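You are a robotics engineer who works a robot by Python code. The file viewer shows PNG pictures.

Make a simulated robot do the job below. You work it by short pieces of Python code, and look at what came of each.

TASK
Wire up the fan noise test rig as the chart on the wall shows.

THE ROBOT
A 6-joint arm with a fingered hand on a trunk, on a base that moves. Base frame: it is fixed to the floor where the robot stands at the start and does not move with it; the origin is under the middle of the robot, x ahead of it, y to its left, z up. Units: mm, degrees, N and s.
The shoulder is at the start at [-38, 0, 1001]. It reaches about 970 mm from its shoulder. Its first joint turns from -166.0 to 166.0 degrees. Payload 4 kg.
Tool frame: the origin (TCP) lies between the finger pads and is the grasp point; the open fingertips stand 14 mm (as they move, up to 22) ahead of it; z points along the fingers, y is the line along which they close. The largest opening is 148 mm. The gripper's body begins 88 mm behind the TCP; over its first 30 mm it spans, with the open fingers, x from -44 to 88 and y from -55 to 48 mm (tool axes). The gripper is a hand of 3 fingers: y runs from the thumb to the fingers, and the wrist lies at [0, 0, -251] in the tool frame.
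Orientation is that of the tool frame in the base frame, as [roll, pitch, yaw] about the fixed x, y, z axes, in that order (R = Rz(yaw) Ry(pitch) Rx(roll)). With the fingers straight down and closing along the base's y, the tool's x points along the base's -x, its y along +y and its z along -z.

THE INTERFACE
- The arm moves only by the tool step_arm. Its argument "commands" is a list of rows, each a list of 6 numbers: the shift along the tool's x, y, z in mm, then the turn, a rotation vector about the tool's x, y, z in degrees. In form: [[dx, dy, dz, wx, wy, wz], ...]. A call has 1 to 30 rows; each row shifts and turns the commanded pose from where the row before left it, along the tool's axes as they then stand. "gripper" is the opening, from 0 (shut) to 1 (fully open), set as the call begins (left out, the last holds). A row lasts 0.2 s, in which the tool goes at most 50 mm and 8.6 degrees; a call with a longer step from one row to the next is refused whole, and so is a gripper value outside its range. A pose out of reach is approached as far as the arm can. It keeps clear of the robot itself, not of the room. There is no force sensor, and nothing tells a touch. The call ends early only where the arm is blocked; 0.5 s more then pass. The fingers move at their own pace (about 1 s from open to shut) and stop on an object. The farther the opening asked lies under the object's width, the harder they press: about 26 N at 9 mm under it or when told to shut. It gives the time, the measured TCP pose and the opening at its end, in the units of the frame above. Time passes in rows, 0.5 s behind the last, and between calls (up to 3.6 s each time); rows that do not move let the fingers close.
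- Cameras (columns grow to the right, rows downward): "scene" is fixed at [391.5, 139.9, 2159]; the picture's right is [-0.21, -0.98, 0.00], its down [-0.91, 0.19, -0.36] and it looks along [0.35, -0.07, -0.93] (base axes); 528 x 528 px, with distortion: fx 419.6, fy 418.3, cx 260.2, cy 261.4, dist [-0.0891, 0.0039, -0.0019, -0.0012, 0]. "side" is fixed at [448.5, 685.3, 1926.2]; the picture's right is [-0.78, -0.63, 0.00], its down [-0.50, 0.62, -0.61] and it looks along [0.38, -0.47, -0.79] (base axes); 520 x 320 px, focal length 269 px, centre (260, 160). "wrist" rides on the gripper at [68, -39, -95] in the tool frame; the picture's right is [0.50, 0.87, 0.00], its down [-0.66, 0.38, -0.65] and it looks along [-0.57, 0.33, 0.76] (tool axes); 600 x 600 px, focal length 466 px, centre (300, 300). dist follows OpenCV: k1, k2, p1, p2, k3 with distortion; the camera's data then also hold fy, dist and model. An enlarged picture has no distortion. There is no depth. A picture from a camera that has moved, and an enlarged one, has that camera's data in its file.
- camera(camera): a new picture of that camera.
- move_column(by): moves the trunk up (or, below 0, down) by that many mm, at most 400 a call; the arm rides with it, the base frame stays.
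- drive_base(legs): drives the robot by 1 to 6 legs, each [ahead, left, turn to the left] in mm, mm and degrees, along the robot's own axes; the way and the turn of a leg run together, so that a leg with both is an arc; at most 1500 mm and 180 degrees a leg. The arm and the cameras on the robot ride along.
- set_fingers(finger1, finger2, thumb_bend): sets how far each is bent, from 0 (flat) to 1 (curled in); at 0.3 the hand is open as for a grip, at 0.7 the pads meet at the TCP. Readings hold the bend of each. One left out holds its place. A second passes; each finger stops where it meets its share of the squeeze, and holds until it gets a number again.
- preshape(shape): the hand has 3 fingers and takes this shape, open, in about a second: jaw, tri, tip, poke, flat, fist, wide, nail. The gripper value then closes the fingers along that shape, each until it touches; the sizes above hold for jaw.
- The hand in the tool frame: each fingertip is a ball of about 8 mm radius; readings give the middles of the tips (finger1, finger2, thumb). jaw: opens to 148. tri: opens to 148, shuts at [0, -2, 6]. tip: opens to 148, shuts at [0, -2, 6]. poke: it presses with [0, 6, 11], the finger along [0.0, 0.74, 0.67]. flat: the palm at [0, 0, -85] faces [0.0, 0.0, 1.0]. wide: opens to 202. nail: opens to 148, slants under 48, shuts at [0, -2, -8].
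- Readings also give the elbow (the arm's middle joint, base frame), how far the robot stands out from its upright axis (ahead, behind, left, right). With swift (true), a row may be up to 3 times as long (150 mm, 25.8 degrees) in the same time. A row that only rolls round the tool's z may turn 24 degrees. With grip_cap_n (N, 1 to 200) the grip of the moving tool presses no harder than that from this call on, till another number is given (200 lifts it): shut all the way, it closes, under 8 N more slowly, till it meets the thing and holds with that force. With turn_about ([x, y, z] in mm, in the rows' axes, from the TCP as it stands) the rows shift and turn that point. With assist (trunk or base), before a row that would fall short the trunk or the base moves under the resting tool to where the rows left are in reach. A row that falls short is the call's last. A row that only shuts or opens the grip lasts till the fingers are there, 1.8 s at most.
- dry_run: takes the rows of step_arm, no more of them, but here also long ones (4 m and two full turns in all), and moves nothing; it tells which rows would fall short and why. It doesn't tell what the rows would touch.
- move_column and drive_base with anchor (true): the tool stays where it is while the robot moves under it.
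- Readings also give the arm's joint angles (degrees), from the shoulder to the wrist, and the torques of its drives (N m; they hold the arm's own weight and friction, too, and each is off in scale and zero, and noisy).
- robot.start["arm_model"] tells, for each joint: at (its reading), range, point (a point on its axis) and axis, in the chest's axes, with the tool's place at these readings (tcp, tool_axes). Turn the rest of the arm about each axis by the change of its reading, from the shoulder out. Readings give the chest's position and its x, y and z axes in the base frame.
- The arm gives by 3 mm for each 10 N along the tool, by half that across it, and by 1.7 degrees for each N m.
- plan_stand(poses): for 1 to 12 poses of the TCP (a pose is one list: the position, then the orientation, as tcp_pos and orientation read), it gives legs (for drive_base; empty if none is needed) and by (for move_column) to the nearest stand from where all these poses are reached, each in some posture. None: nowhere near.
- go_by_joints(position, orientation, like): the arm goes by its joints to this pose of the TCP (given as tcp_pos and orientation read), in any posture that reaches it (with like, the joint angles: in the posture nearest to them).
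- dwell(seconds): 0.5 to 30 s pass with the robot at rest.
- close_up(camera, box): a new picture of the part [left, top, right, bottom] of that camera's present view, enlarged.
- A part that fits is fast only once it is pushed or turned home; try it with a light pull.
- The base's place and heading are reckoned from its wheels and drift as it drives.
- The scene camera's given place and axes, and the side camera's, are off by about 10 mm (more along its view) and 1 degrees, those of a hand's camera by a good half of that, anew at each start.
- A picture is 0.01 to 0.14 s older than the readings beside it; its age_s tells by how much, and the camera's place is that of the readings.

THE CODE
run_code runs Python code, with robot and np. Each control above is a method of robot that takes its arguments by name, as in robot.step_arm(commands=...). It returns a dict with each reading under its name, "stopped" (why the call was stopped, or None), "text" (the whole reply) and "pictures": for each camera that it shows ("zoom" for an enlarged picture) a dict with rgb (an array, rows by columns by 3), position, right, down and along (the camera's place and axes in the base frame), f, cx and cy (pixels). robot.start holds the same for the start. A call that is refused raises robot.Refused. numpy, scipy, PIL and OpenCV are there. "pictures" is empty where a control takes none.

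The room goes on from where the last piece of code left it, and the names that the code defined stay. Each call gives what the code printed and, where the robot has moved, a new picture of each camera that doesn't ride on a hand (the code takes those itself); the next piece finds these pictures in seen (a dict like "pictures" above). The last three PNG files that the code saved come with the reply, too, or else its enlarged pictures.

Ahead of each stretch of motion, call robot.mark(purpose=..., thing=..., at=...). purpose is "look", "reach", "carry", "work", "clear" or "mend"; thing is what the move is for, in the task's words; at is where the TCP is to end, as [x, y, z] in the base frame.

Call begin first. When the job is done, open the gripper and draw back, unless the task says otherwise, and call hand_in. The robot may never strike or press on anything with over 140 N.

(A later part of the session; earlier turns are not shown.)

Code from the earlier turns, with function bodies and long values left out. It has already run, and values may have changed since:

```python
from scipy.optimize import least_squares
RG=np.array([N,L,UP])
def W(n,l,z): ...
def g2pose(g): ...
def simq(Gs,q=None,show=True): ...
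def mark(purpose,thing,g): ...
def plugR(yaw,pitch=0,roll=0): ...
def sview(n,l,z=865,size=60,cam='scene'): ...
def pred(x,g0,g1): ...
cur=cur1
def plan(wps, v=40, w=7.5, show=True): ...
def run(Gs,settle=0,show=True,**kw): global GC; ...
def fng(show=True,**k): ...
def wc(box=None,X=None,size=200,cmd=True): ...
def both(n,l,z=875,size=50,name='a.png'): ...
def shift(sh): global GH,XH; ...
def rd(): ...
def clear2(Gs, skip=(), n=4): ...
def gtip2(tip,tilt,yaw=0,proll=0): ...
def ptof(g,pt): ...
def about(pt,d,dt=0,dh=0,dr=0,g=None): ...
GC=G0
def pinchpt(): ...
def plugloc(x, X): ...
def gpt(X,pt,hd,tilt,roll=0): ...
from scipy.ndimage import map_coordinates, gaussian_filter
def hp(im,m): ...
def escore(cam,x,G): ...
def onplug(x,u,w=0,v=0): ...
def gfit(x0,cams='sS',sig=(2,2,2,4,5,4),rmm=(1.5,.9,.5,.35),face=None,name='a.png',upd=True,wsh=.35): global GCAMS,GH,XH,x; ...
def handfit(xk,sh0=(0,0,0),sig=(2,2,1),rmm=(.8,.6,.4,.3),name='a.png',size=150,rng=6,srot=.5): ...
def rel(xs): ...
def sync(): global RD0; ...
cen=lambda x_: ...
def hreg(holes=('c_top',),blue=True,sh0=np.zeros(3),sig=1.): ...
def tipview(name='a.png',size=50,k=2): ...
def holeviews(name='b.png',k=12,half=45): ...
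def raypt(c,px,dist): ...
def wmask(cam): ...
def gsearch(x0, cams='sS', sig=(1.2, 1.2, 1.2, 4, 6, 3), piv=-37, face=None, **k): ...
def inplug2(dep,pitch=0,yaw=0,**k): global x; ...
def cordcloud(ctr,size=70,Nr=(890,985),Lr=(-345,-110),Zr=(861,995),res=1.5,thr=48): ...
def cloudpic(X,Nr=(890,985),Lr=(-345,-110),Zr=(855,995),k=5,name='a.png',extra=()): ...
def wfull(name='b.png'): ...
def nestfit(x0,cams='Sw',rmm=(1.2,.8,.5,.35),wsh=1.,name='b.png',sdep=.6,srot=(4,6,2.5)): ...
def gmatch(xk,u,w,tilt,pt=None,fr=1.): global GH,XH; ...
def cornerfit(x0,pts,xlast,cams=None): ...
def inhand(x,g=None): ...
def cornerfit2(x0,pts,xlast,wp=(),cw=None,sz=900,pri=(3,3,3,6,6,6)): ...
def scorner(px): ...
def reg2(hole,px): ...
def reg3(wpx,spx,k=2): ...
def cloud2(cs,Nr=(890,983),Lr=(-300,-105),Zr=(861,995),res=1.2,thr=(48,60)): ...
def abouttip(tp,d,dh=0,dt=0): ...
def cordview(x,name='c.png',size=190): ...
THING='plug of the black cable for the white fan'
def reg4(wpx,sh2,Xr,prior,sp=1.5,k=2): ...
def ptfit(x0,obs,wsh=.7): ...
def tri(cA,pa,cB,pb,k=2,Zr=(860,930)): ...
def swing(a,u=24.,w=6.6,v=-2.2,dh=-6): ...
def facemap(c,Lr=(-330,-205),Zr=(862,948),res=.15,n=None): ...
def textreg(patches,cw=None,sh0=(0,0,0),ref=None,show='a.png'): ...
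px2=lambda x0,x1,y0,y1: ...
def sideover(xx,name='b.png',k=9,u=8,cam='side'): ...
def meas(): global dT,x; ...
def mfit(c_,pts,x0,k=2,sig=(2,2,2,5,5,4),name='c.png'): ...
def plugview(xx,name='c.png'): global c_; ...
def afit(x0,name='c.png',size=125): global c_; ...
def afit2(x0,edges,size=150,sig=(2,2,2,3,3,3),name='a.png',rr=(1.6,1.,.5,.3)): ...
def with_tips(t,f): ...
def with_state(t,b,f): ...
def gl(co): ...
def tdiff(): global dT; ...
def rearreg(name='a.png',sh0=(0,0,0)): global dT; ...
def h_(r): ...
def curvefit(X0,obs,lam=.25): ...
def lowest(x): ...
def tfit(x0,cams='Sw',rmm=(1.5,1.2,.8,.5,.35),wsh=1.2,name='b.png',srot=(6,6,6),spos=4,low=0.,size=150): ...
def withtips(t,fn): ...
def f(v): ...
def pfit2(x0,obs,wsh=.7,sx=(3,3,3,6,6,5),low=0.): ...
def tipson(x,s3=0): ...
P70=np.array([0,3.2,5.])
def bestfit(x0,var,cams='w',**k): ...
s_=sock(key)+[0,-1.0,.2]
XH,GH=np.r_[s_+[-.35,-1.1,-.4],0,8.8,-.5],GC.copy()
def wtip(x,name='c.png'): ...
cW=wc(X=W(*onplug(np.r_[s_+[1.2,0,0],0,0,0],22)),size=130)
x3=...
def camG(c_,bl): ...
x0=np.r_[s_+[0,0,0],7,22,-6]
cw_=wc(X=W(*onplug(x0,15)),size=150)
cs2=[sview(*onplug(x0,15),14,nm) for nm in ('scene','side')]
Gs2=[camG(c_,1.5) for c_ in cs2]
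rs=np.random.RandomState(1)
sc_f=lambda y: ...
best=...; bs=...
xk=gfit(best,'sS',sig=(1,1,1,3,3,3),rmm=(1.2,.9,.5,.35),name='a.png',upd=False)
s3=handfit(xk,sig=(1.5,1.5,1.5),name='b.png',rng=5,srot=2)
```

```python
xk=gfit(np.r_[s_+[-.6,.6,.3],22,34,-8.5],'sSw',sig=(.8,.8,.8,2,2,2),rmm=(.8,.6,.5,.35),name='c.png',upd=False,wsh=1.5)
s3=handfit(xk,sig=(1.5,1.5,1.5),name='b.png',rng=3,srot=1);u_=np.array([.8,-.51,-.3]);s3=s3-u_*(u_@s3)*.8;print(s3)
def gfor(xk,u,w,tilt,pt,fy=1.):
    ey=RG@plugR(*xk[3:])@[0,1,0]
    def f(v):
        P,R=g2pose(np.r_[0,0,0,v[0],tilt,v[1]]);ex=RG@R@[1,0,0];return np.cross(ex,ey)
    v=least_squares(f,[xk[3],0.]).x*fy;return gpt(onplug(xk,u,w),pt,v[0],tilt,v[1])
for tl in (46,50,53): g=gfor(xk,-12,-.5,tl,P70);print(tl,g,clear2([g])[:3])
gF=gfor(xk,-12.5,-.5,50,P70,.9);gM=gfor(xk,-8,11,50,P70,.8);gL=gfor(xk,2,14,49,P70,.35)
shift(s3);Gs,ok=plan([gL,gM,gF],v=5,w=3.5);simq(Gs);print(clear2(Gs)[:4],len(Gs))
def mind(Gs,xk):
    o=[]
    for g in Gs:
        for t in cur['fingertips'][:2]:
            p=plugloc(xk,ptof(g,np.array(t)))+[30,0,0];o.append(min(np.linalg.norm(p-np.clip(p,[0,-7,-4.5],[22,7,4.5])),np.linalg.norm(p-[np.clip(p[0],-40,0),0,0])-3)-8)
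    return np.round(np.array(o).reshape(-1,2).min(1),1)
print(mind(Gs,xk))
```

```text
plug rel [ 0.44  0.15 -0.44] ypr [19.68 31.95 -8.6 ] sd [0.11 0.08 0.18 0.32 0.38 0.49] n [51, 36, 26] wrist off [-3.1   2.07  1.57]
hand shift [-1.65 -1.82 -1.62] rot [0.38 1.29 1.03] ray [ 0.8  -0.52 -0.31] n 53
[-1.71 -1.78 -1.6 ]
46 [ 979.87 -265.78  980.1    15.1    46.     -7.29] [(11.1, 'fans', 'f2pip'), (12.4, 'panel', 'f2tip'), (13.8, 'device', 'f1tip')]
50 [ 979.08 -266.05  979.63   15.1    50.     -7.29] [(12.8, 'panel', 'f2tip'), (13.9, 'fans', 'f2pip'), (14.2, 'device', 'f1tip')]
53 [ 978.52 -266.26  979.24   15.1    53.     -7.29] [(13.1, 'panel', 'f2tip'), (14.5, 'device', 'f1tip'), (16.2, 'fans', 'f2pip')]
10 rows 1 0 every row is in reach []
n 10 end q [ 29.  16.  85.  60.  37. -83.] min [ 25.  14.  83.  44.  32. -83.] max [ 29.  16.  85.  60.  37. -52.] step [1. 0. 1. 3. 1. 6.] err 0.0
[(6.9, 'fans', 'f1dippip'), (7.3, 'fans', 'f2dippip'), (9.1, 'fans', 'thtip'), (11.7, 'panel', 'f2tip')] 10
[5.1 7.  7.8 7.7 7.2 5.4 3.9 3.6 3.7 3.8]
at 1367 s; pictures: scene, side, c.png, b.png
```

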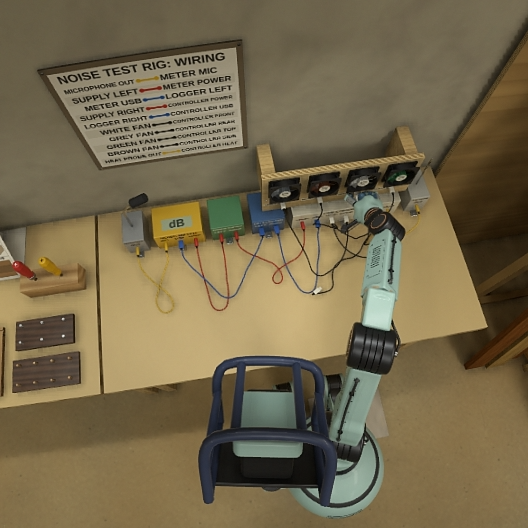

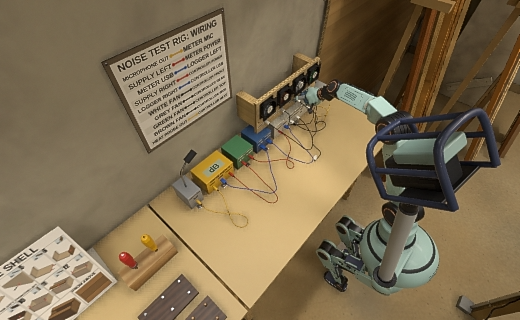

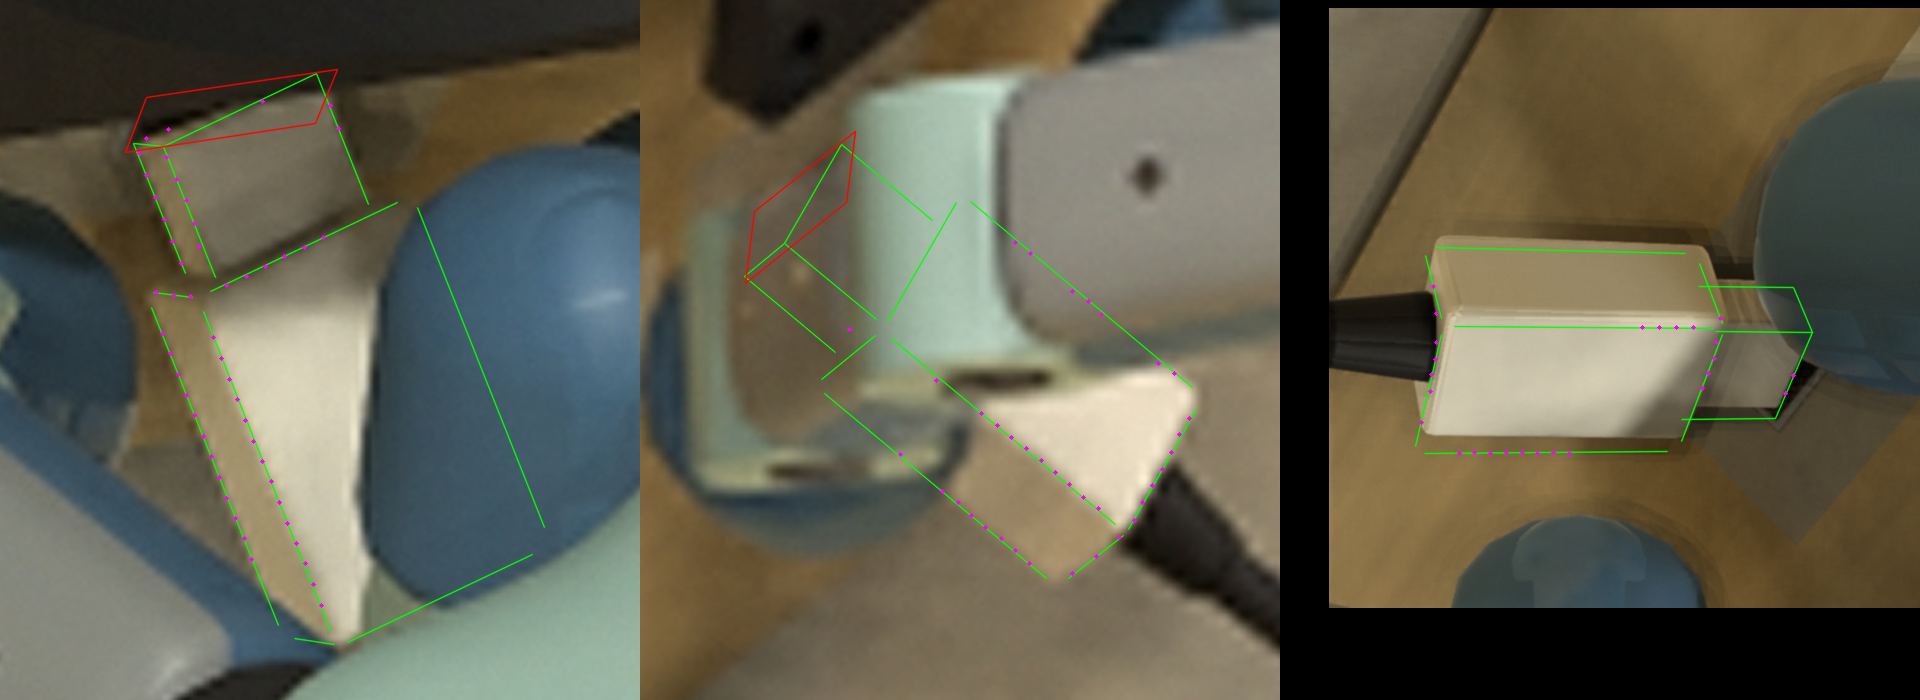

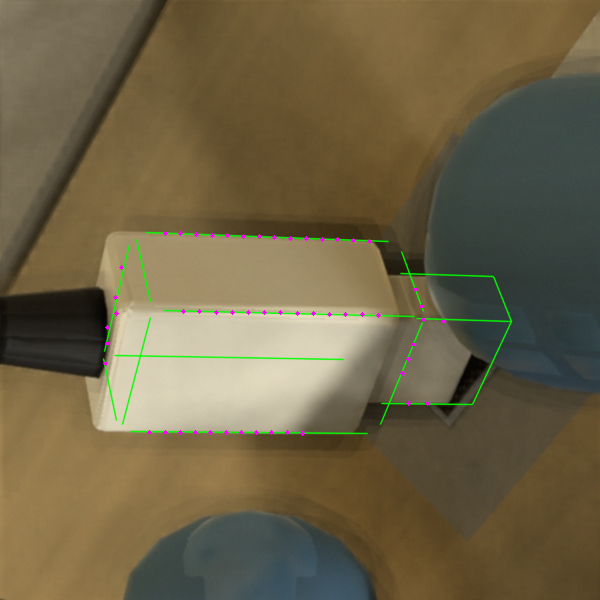

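```python
shift(np.array([1.5,.55,1.0]));s3=handfit(xk,sig=(1.,1.,1.),name='c.png',rng=.7,srot=1);s3=s3-u_*(u_@s3)*.8;print(s3)
if np.abs(s3).max()<1.3:
    shift(s3);RD0=rd();Gs,ok=plan([gL,gM,gF],v=5,w=3.5);print(mind(Gs,xk));mark('mend',THING,gF);run(Gs,settle=1)
    s3=handfit(xk,sig=(1.,1.,1.),name='c.png',rng=2.5,srot=1.5);print(tipson(xk,s3),'P70',plugloc(xk,ptof(GC,P70)+s3)+[30,0,0]);cordview(xk-np.r_[s3,0,0,0],'b.png');both(*onplug(xk,0),26,'a.png')
```

```text
hand shift [-0.32  0.28  0.24] rot [-0.13  1.05  1.11] ray [ 0.8  -0.51 -0.31] n 69
[-0.02  0.09  0.13]
10 rows 1 0 every row is in reach []
[5.2 7.  7.9 7.7 7.3 5.5 3.9 3.6 3.7 3.8]
t 1368.9 g [ 977.51 -265.92  980.92   13.37   49.8    -6.5 ] err [-1.2   0.22  1.54 -0.22 -0.2   0.06] q [ 28.9  16.2  84.8  59.8  37.2 -82.3] tips [[19.3, 11.8, 4.7], [-17.6, 11.7, 6.1]]
hand shift [0.61 0.4  0.62] rot [0.56 1.1  0.84] ray [ 0.97 -0.25 -0.07] n 68
[[-2.9, 19.2, 2.5], [-3.6, -17.7, 1.3]] P70 [-11.57   0.14  -0.32]
at 1369 s; pictures: scene, side, c.png, b.png, a.png
```

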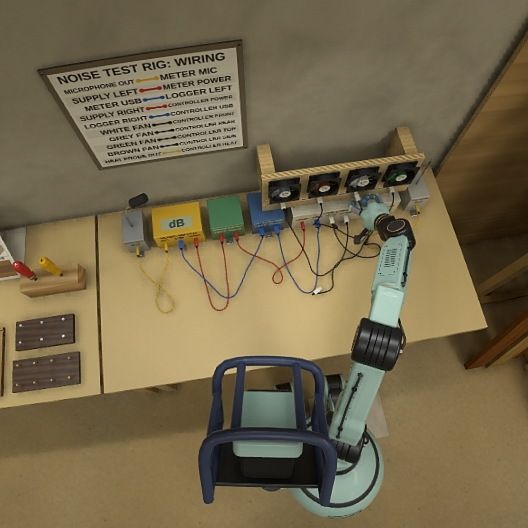

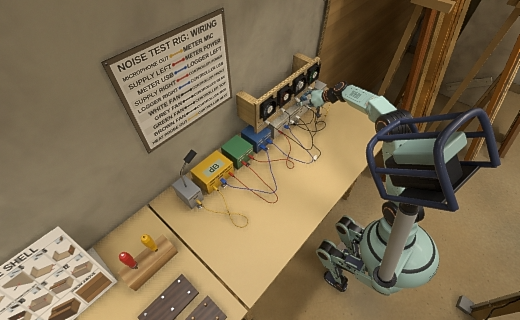

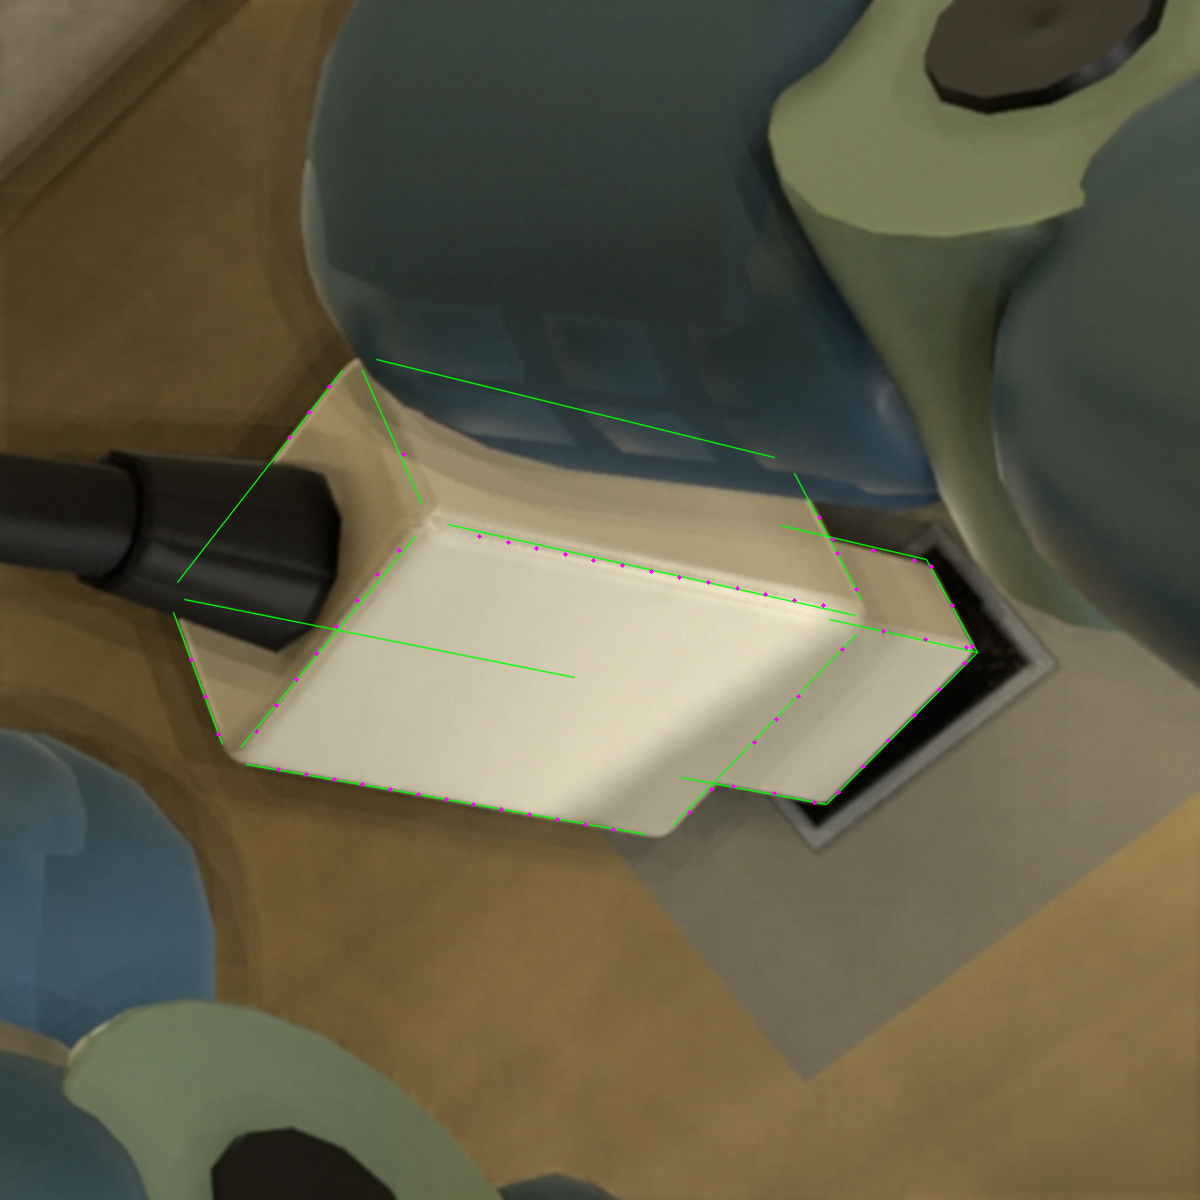

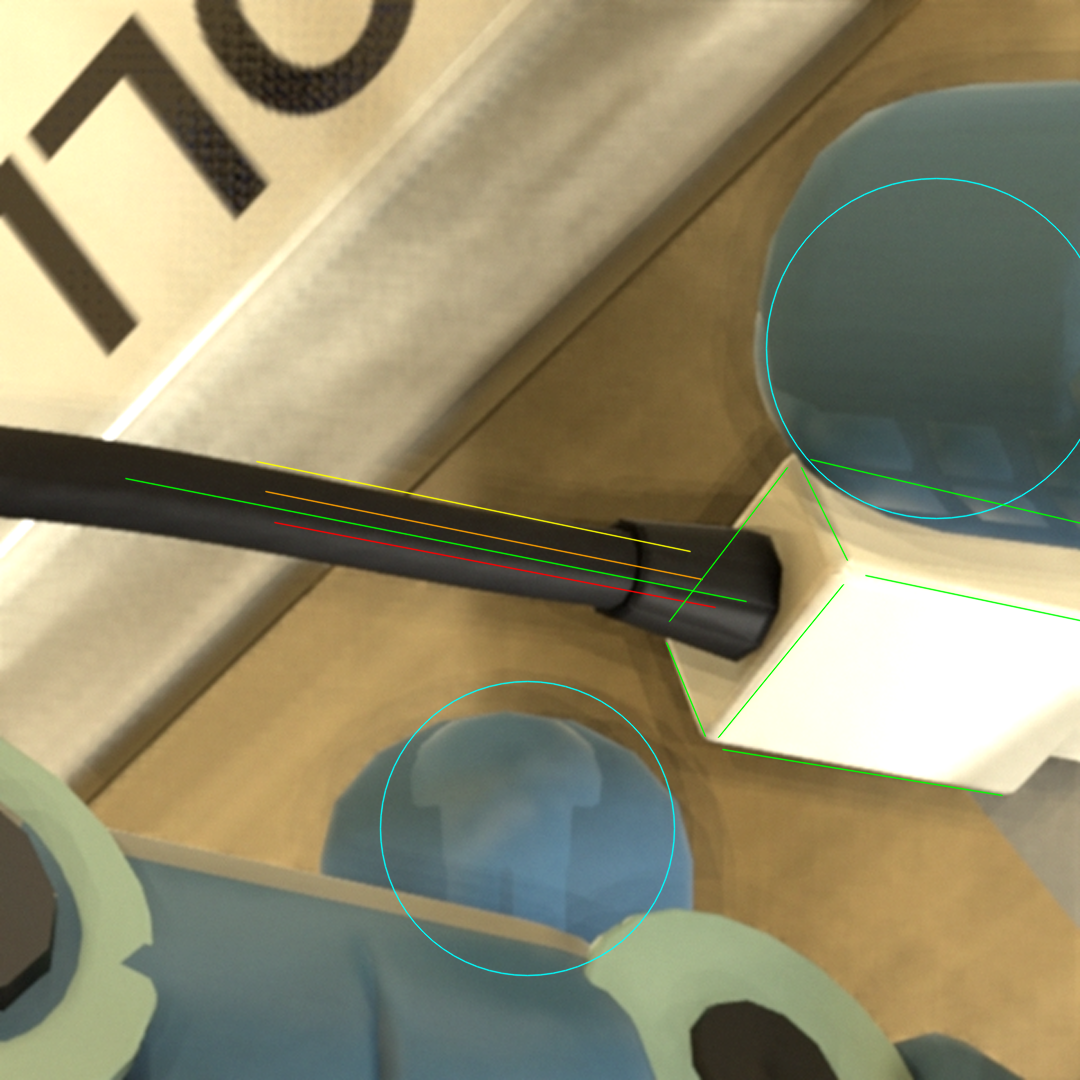

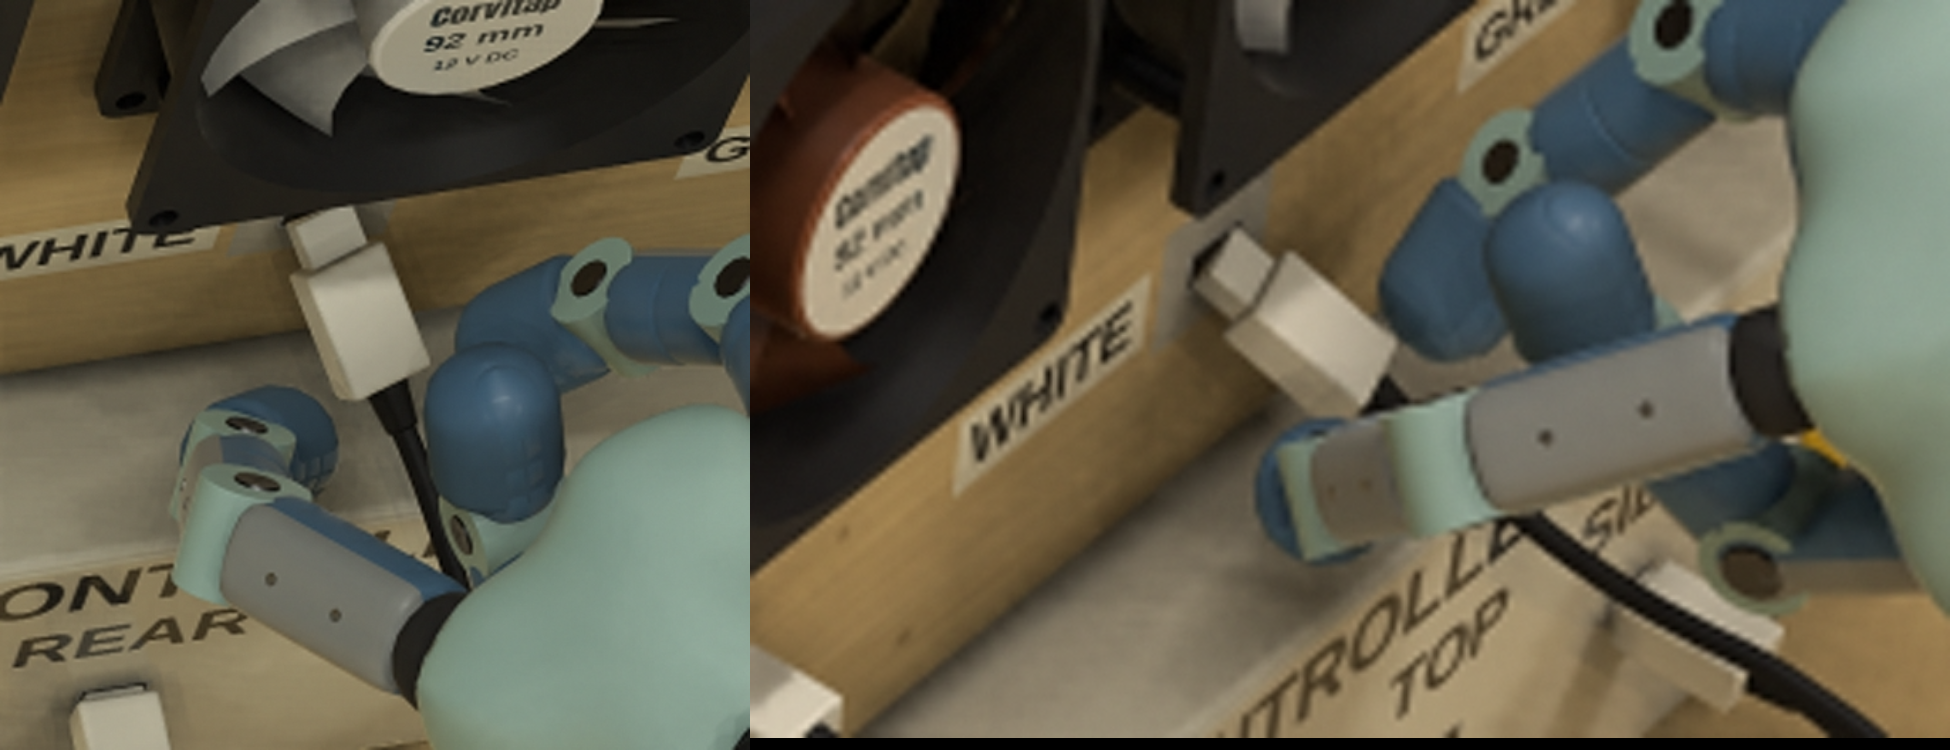

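```python
shift(s3*.8);ax=RG@plugR(*xk[3:])@[1,0,0];up_=RG@plugR(*xk[3:])@[0,0,1]
run([GC+np.r_[ax*.5-up_*.3,0,0,0]]);fng(a=.68,b=.68)
x=gfit(xk,'sS',sig=(1.5,1.5,1.5,3,4,3),rmm=(1.5,1.2,.9,.5,.35),name='c.png');print(tipson(x));cordview(x,'b.png')
t_=np.array(tipson(x))
if np.abs(x[:3]-xk[:3]).max()<2.5 and abs(t_[:,2].mean())<2.5:
    adv=min(-7.0-t_[:,0].mean(),3)+.6;print('adv',adv);ax=RG@plugR(*x[3:])@[1,0,0];G0=GC.copy()
    run([G0+np.r_[ax*adv*f,0,0,0] for f in (.5,1)]);fng(a=.725,b=.725)
    x=gfit(x,'sS',sig=(1.5,1.5,1.5,3,4,3),rmm=(2,1.5,1.2,.9,.5,.35),name='c.png');print(tipson(x),cur['joint torques']);cordview(x,'a.png')
```

```text
t 1369.5 g [ 977.31 -267.83  980.22   13.37   49.8    -6.5 ] err [-2.45 -2.16  0.33 -0.22 -0.2   0.06] q [ 28.8  16.4  84.6  59.8  37.2 -82.3] tips [[19.3, 11.8, 4.7], [-17.6, 11.7, 6.1]]
t 1370.3 bend [0.67, 0.68, 1.0] [[10.6, 6.5, 7.0], [-11.4, 5.9, 5.7], [0.1, 28.4, -38.1]] w 35.9
plug rel [-0.04  0.28  0.17] ypr [20.04 33.28 -8.83] sd [0.07 0.06 0.11 0.32 0.39 0.45] n [90, 89] wrist off 
[[-7.2, 10.5, -1.5], [-8.8, -11.5, -0.3]]
adv 1.6
t 1370.9 g [ 977.37 -267.05  980.92   13.37   49.8    -6.4 ] err [-3.64 -1.83  0.15 -0.22 -0.2   0.16] q [ 28.8  16.5  84.3  59.5  37.3 -82. ] tips [[10.6, 6.5, 7.0], [-10.4, 6.0, 5.9]]
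t 1371.9 bend [0.7, 0.7, 1.0] [[8.2, 3.7, 4.8], [-8.3, 3.2, 4.8], [-0.3, 27.6, -42.5]] w 38.6
plug rel [ 0.02 -0.91  0.12] ypr [18.91 33.89 -7.63] sd [0.11 0.07 0.12 0.37 0.47 0.48] n [64, 69] wrist off 
[[-8.8, 8.7, 0.1], [-9.5, -7.8, 0.2]] [3.34, -19.51, 0.5, -7.8, 0.76, -0.31, 0.06]
at 1372 s; pictures: scene, side, b.png, c.png, a.png
```

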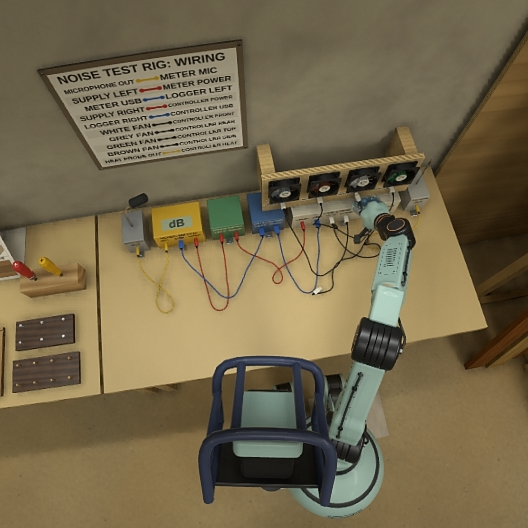

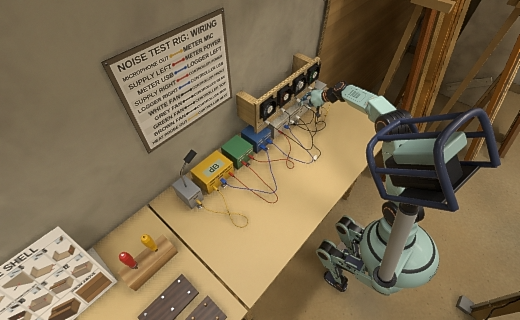

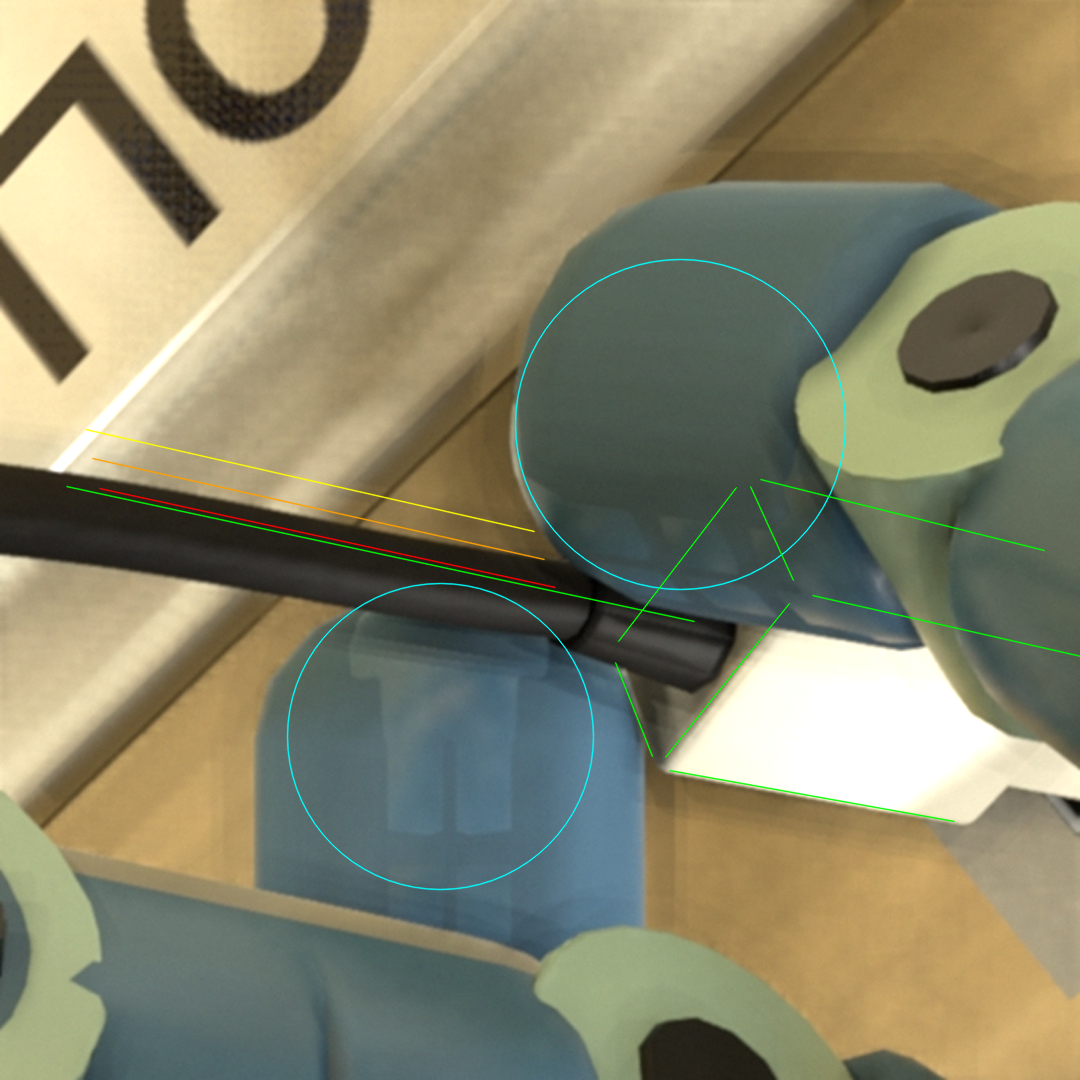

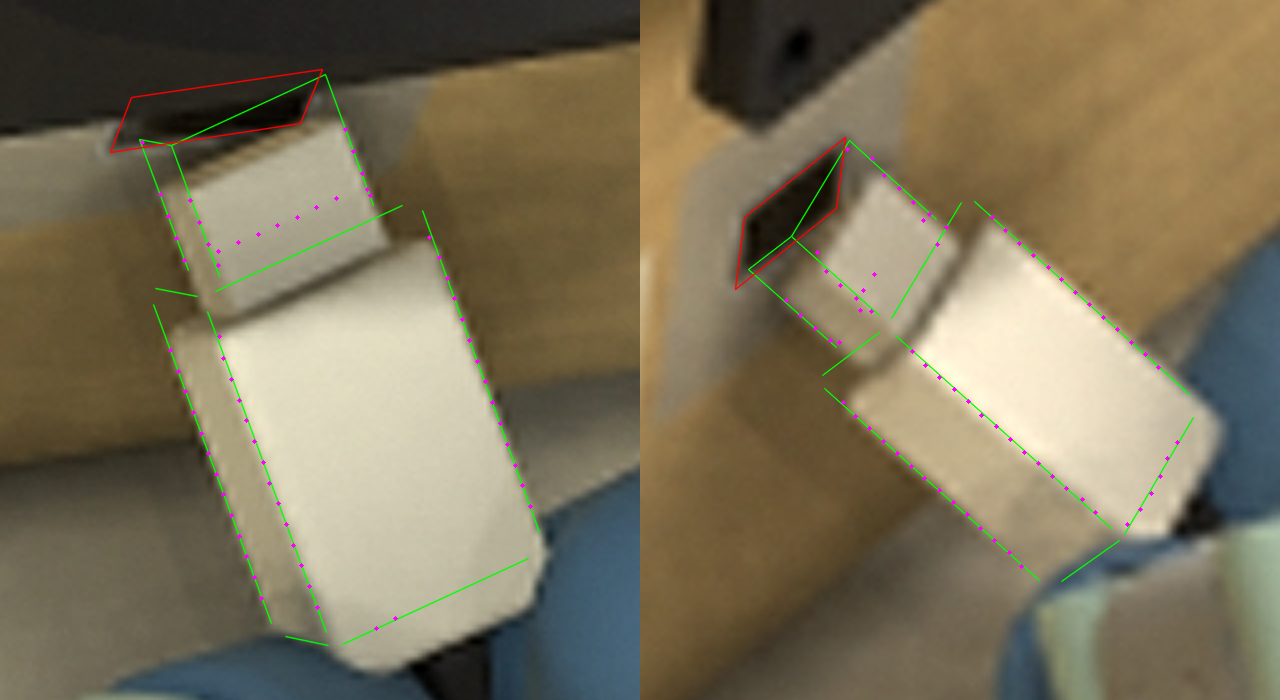

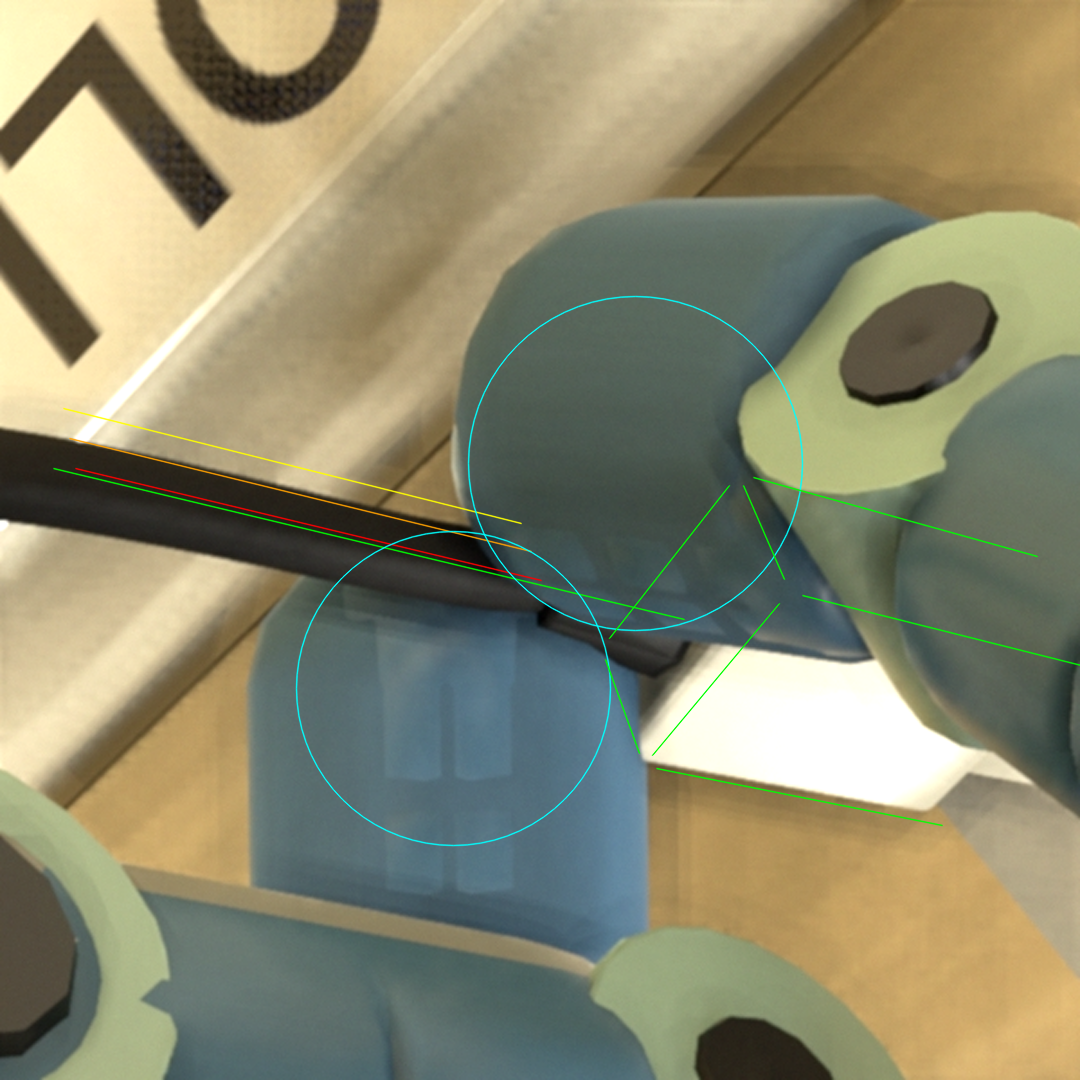

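```python
x0=x.copy();x0[:3]-=2.7*ax
x=gfit(x0,'sS',sig=(1.5,1.5,1.5,3,3,3),rmm=(1.2,.9,.5,.35),name='c.png');print(tipson(x))
for tl in (34,36,38,40): g=gtip2(s_+[1,0,0],tl,0,0);g2=about(pinchpt(),np.array([3,0,38*np.sin(np.radians(pred(XH,GH,g)[4]))]),g=g);print(tl,pred(XH,GH,g)[4].round(1),clear2([g])[0],clear2([g2])[0])
g=gtip2(s_+[-3,0,0],36,0,0);mark('work',THING,gpt(s_+[-28,0,0],P70,0,47))
Gs,ok=plan([g],v=4,w=3);print(clear2(Gs)[:2],np.round([pred(XH,GH,q)[:3]-s_ for q in Gs],1).tolist())
if clear2(Gs)[0][0]>5 and max(pred(XH,GH,q)[0]-s_[0] for q in Gs)<-1.8:
    run(Gs,settle=1);x=gfit(pred(XH,GH,GC),'sS',sig=(1.5,1.5,1.5,3,5,3),rmm=(2,1.5,1.2,.9,.5,.35),name='a.png');print(tipson(x));holeviews(k=10,half=55);wtip(x)
```

```text
plug rel [-1.95 -1.84 -1.85] ypr [17.99 32.33 -7.04] sd [0.07 0.06 0.11 0.3  0.4  0.45] n [96, 84] wrist off 
[[-6.0, 8.5, -0.5], [-6.5, -8.0, -0.4]]
34 16.6 (10.4, 'fans', 'f1pip') (1.8, 'fans', 'thtip')
36 18.6 (12.3, 'fans', 'f1pip') (2.7, 'fans', 'thtip')
38 20.6 (14.1, 'fans', 'f1pip') (3.5, 'fans', 'thtip')
40 22.6 (16.0, 'fans', 'f1pip') (4.4, 'fans', 'thtip')
9 rows 1 0 every row is in reach []
[(11.3, 'device', 'f1tip'), (13.0, 'device', 'f2tip')] [[-1.8, -1.7, -1.7], [-1.7, -1.5, -1.4], [-1.7, -1.3, -1.2], [-1.8, -1.1, -0.9], [-2.0, -0.8, -0.7], [-2.3, -0.5, -0.4], [-2.7, -0.2, -0.2], [-2.9, -0.1, -0.0], [-3.0, -0.0, 0.0]]
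at 1372 s; pictures: scene, side, c.png
```

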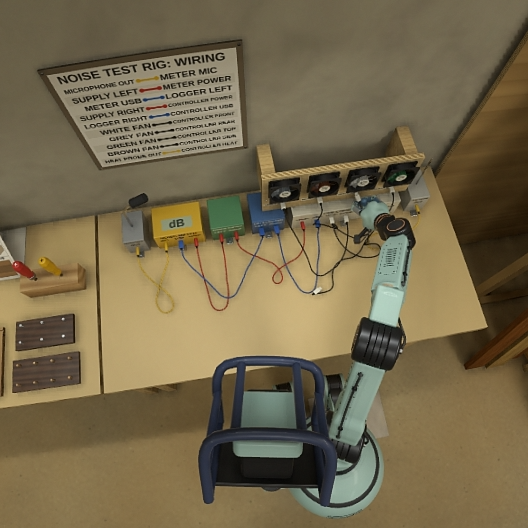

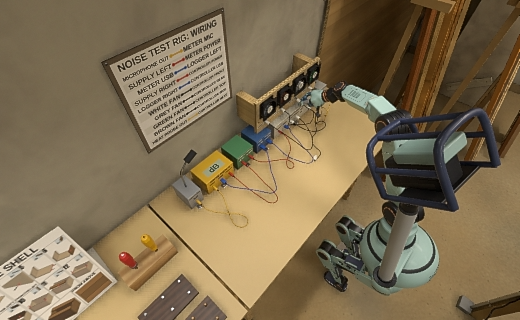

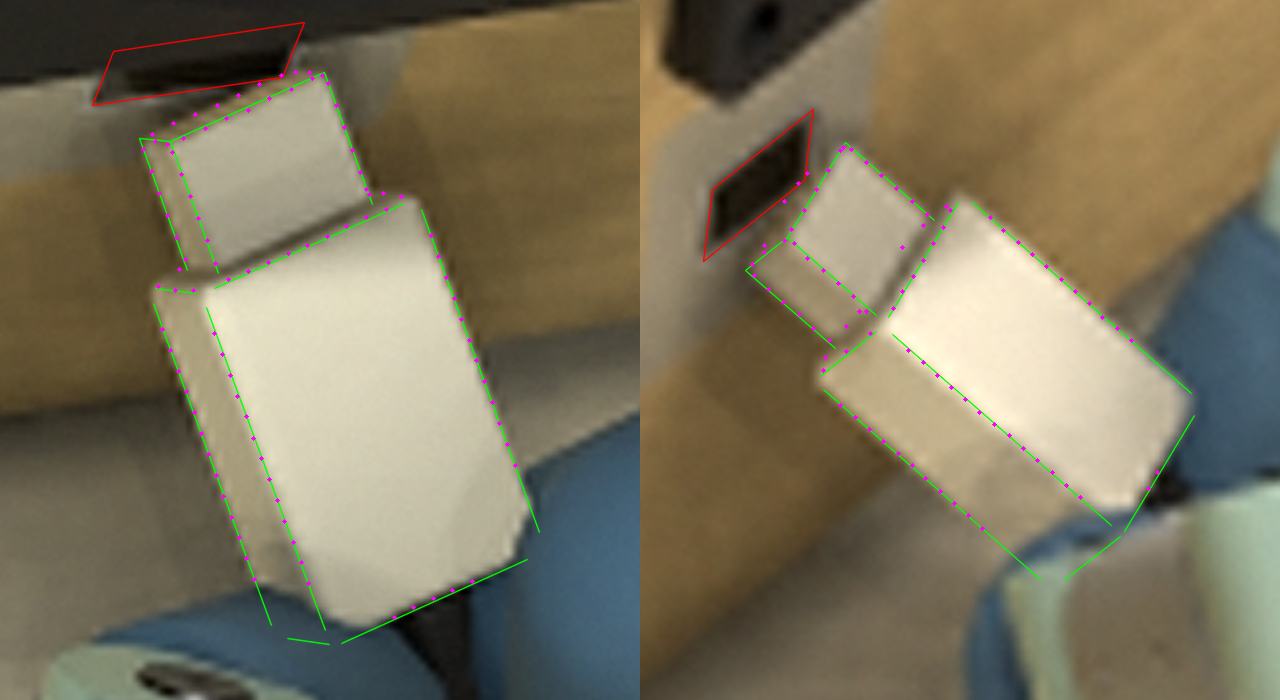

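```python
g=gtip2(s_+[-2.6,0,0],31,0,0);gm=gtip2(s_+[-4.2,-1.3,-1.5],44,12,-4.5)
Gs,ok=plan([gm,g],v=4,w=3.5);print(clear2(Gs)[:2],clear2([g+[3.5,0,0,0,0,0]])[:2])
run(Gs,settle=1);x=gfit(pred(XH,GH,GC),'sS',sig=(1.5,1.5,1.5,3,5,3),rmm=(2,1.5,1.2,.9,.5,.35),name='a.png');print(tipson(x),cur['fingertips']);holeviews(k=10,half=55);wtip(x)
```

```text
9 rows 1 0 every row is in reach []
[(10.8, 'fans', 'f1pip'), (10.9, 'fans', 'f2pip')] [(7.7, 'fans', 'f1pip'), (7.7, 'fans', 'f2pip')]
t 1374.2 g [ 974.82 -255.46  996.02   -0.33   31.     -0.6 ] err [-3.55 -2.17  0.75  0.05  0.    0.19] q [ 22.5  19.7  66.5  18.7  53.2 -28.1] tips [[7.3, 4.2, 5.1], [-7.9, 4.6, 5.2]]
plug rel [-0.91  0.09 -0.82] ypr [-0.76  9.88  0.17] sd [0.07 0.07 0.14 0.33 0.49 0.59] n [44, 53] wrist off 
[[-7.0, 7.0, -1.8], [-6.4, -8.2, -1.5]] [[7.3, 4.2, 5.1], [-7.9, 4.6, 5.2], [0.7, 27.1, -42.9]]
at 1374 s; pictures: scene, side, a.png, b.png, c.png
```

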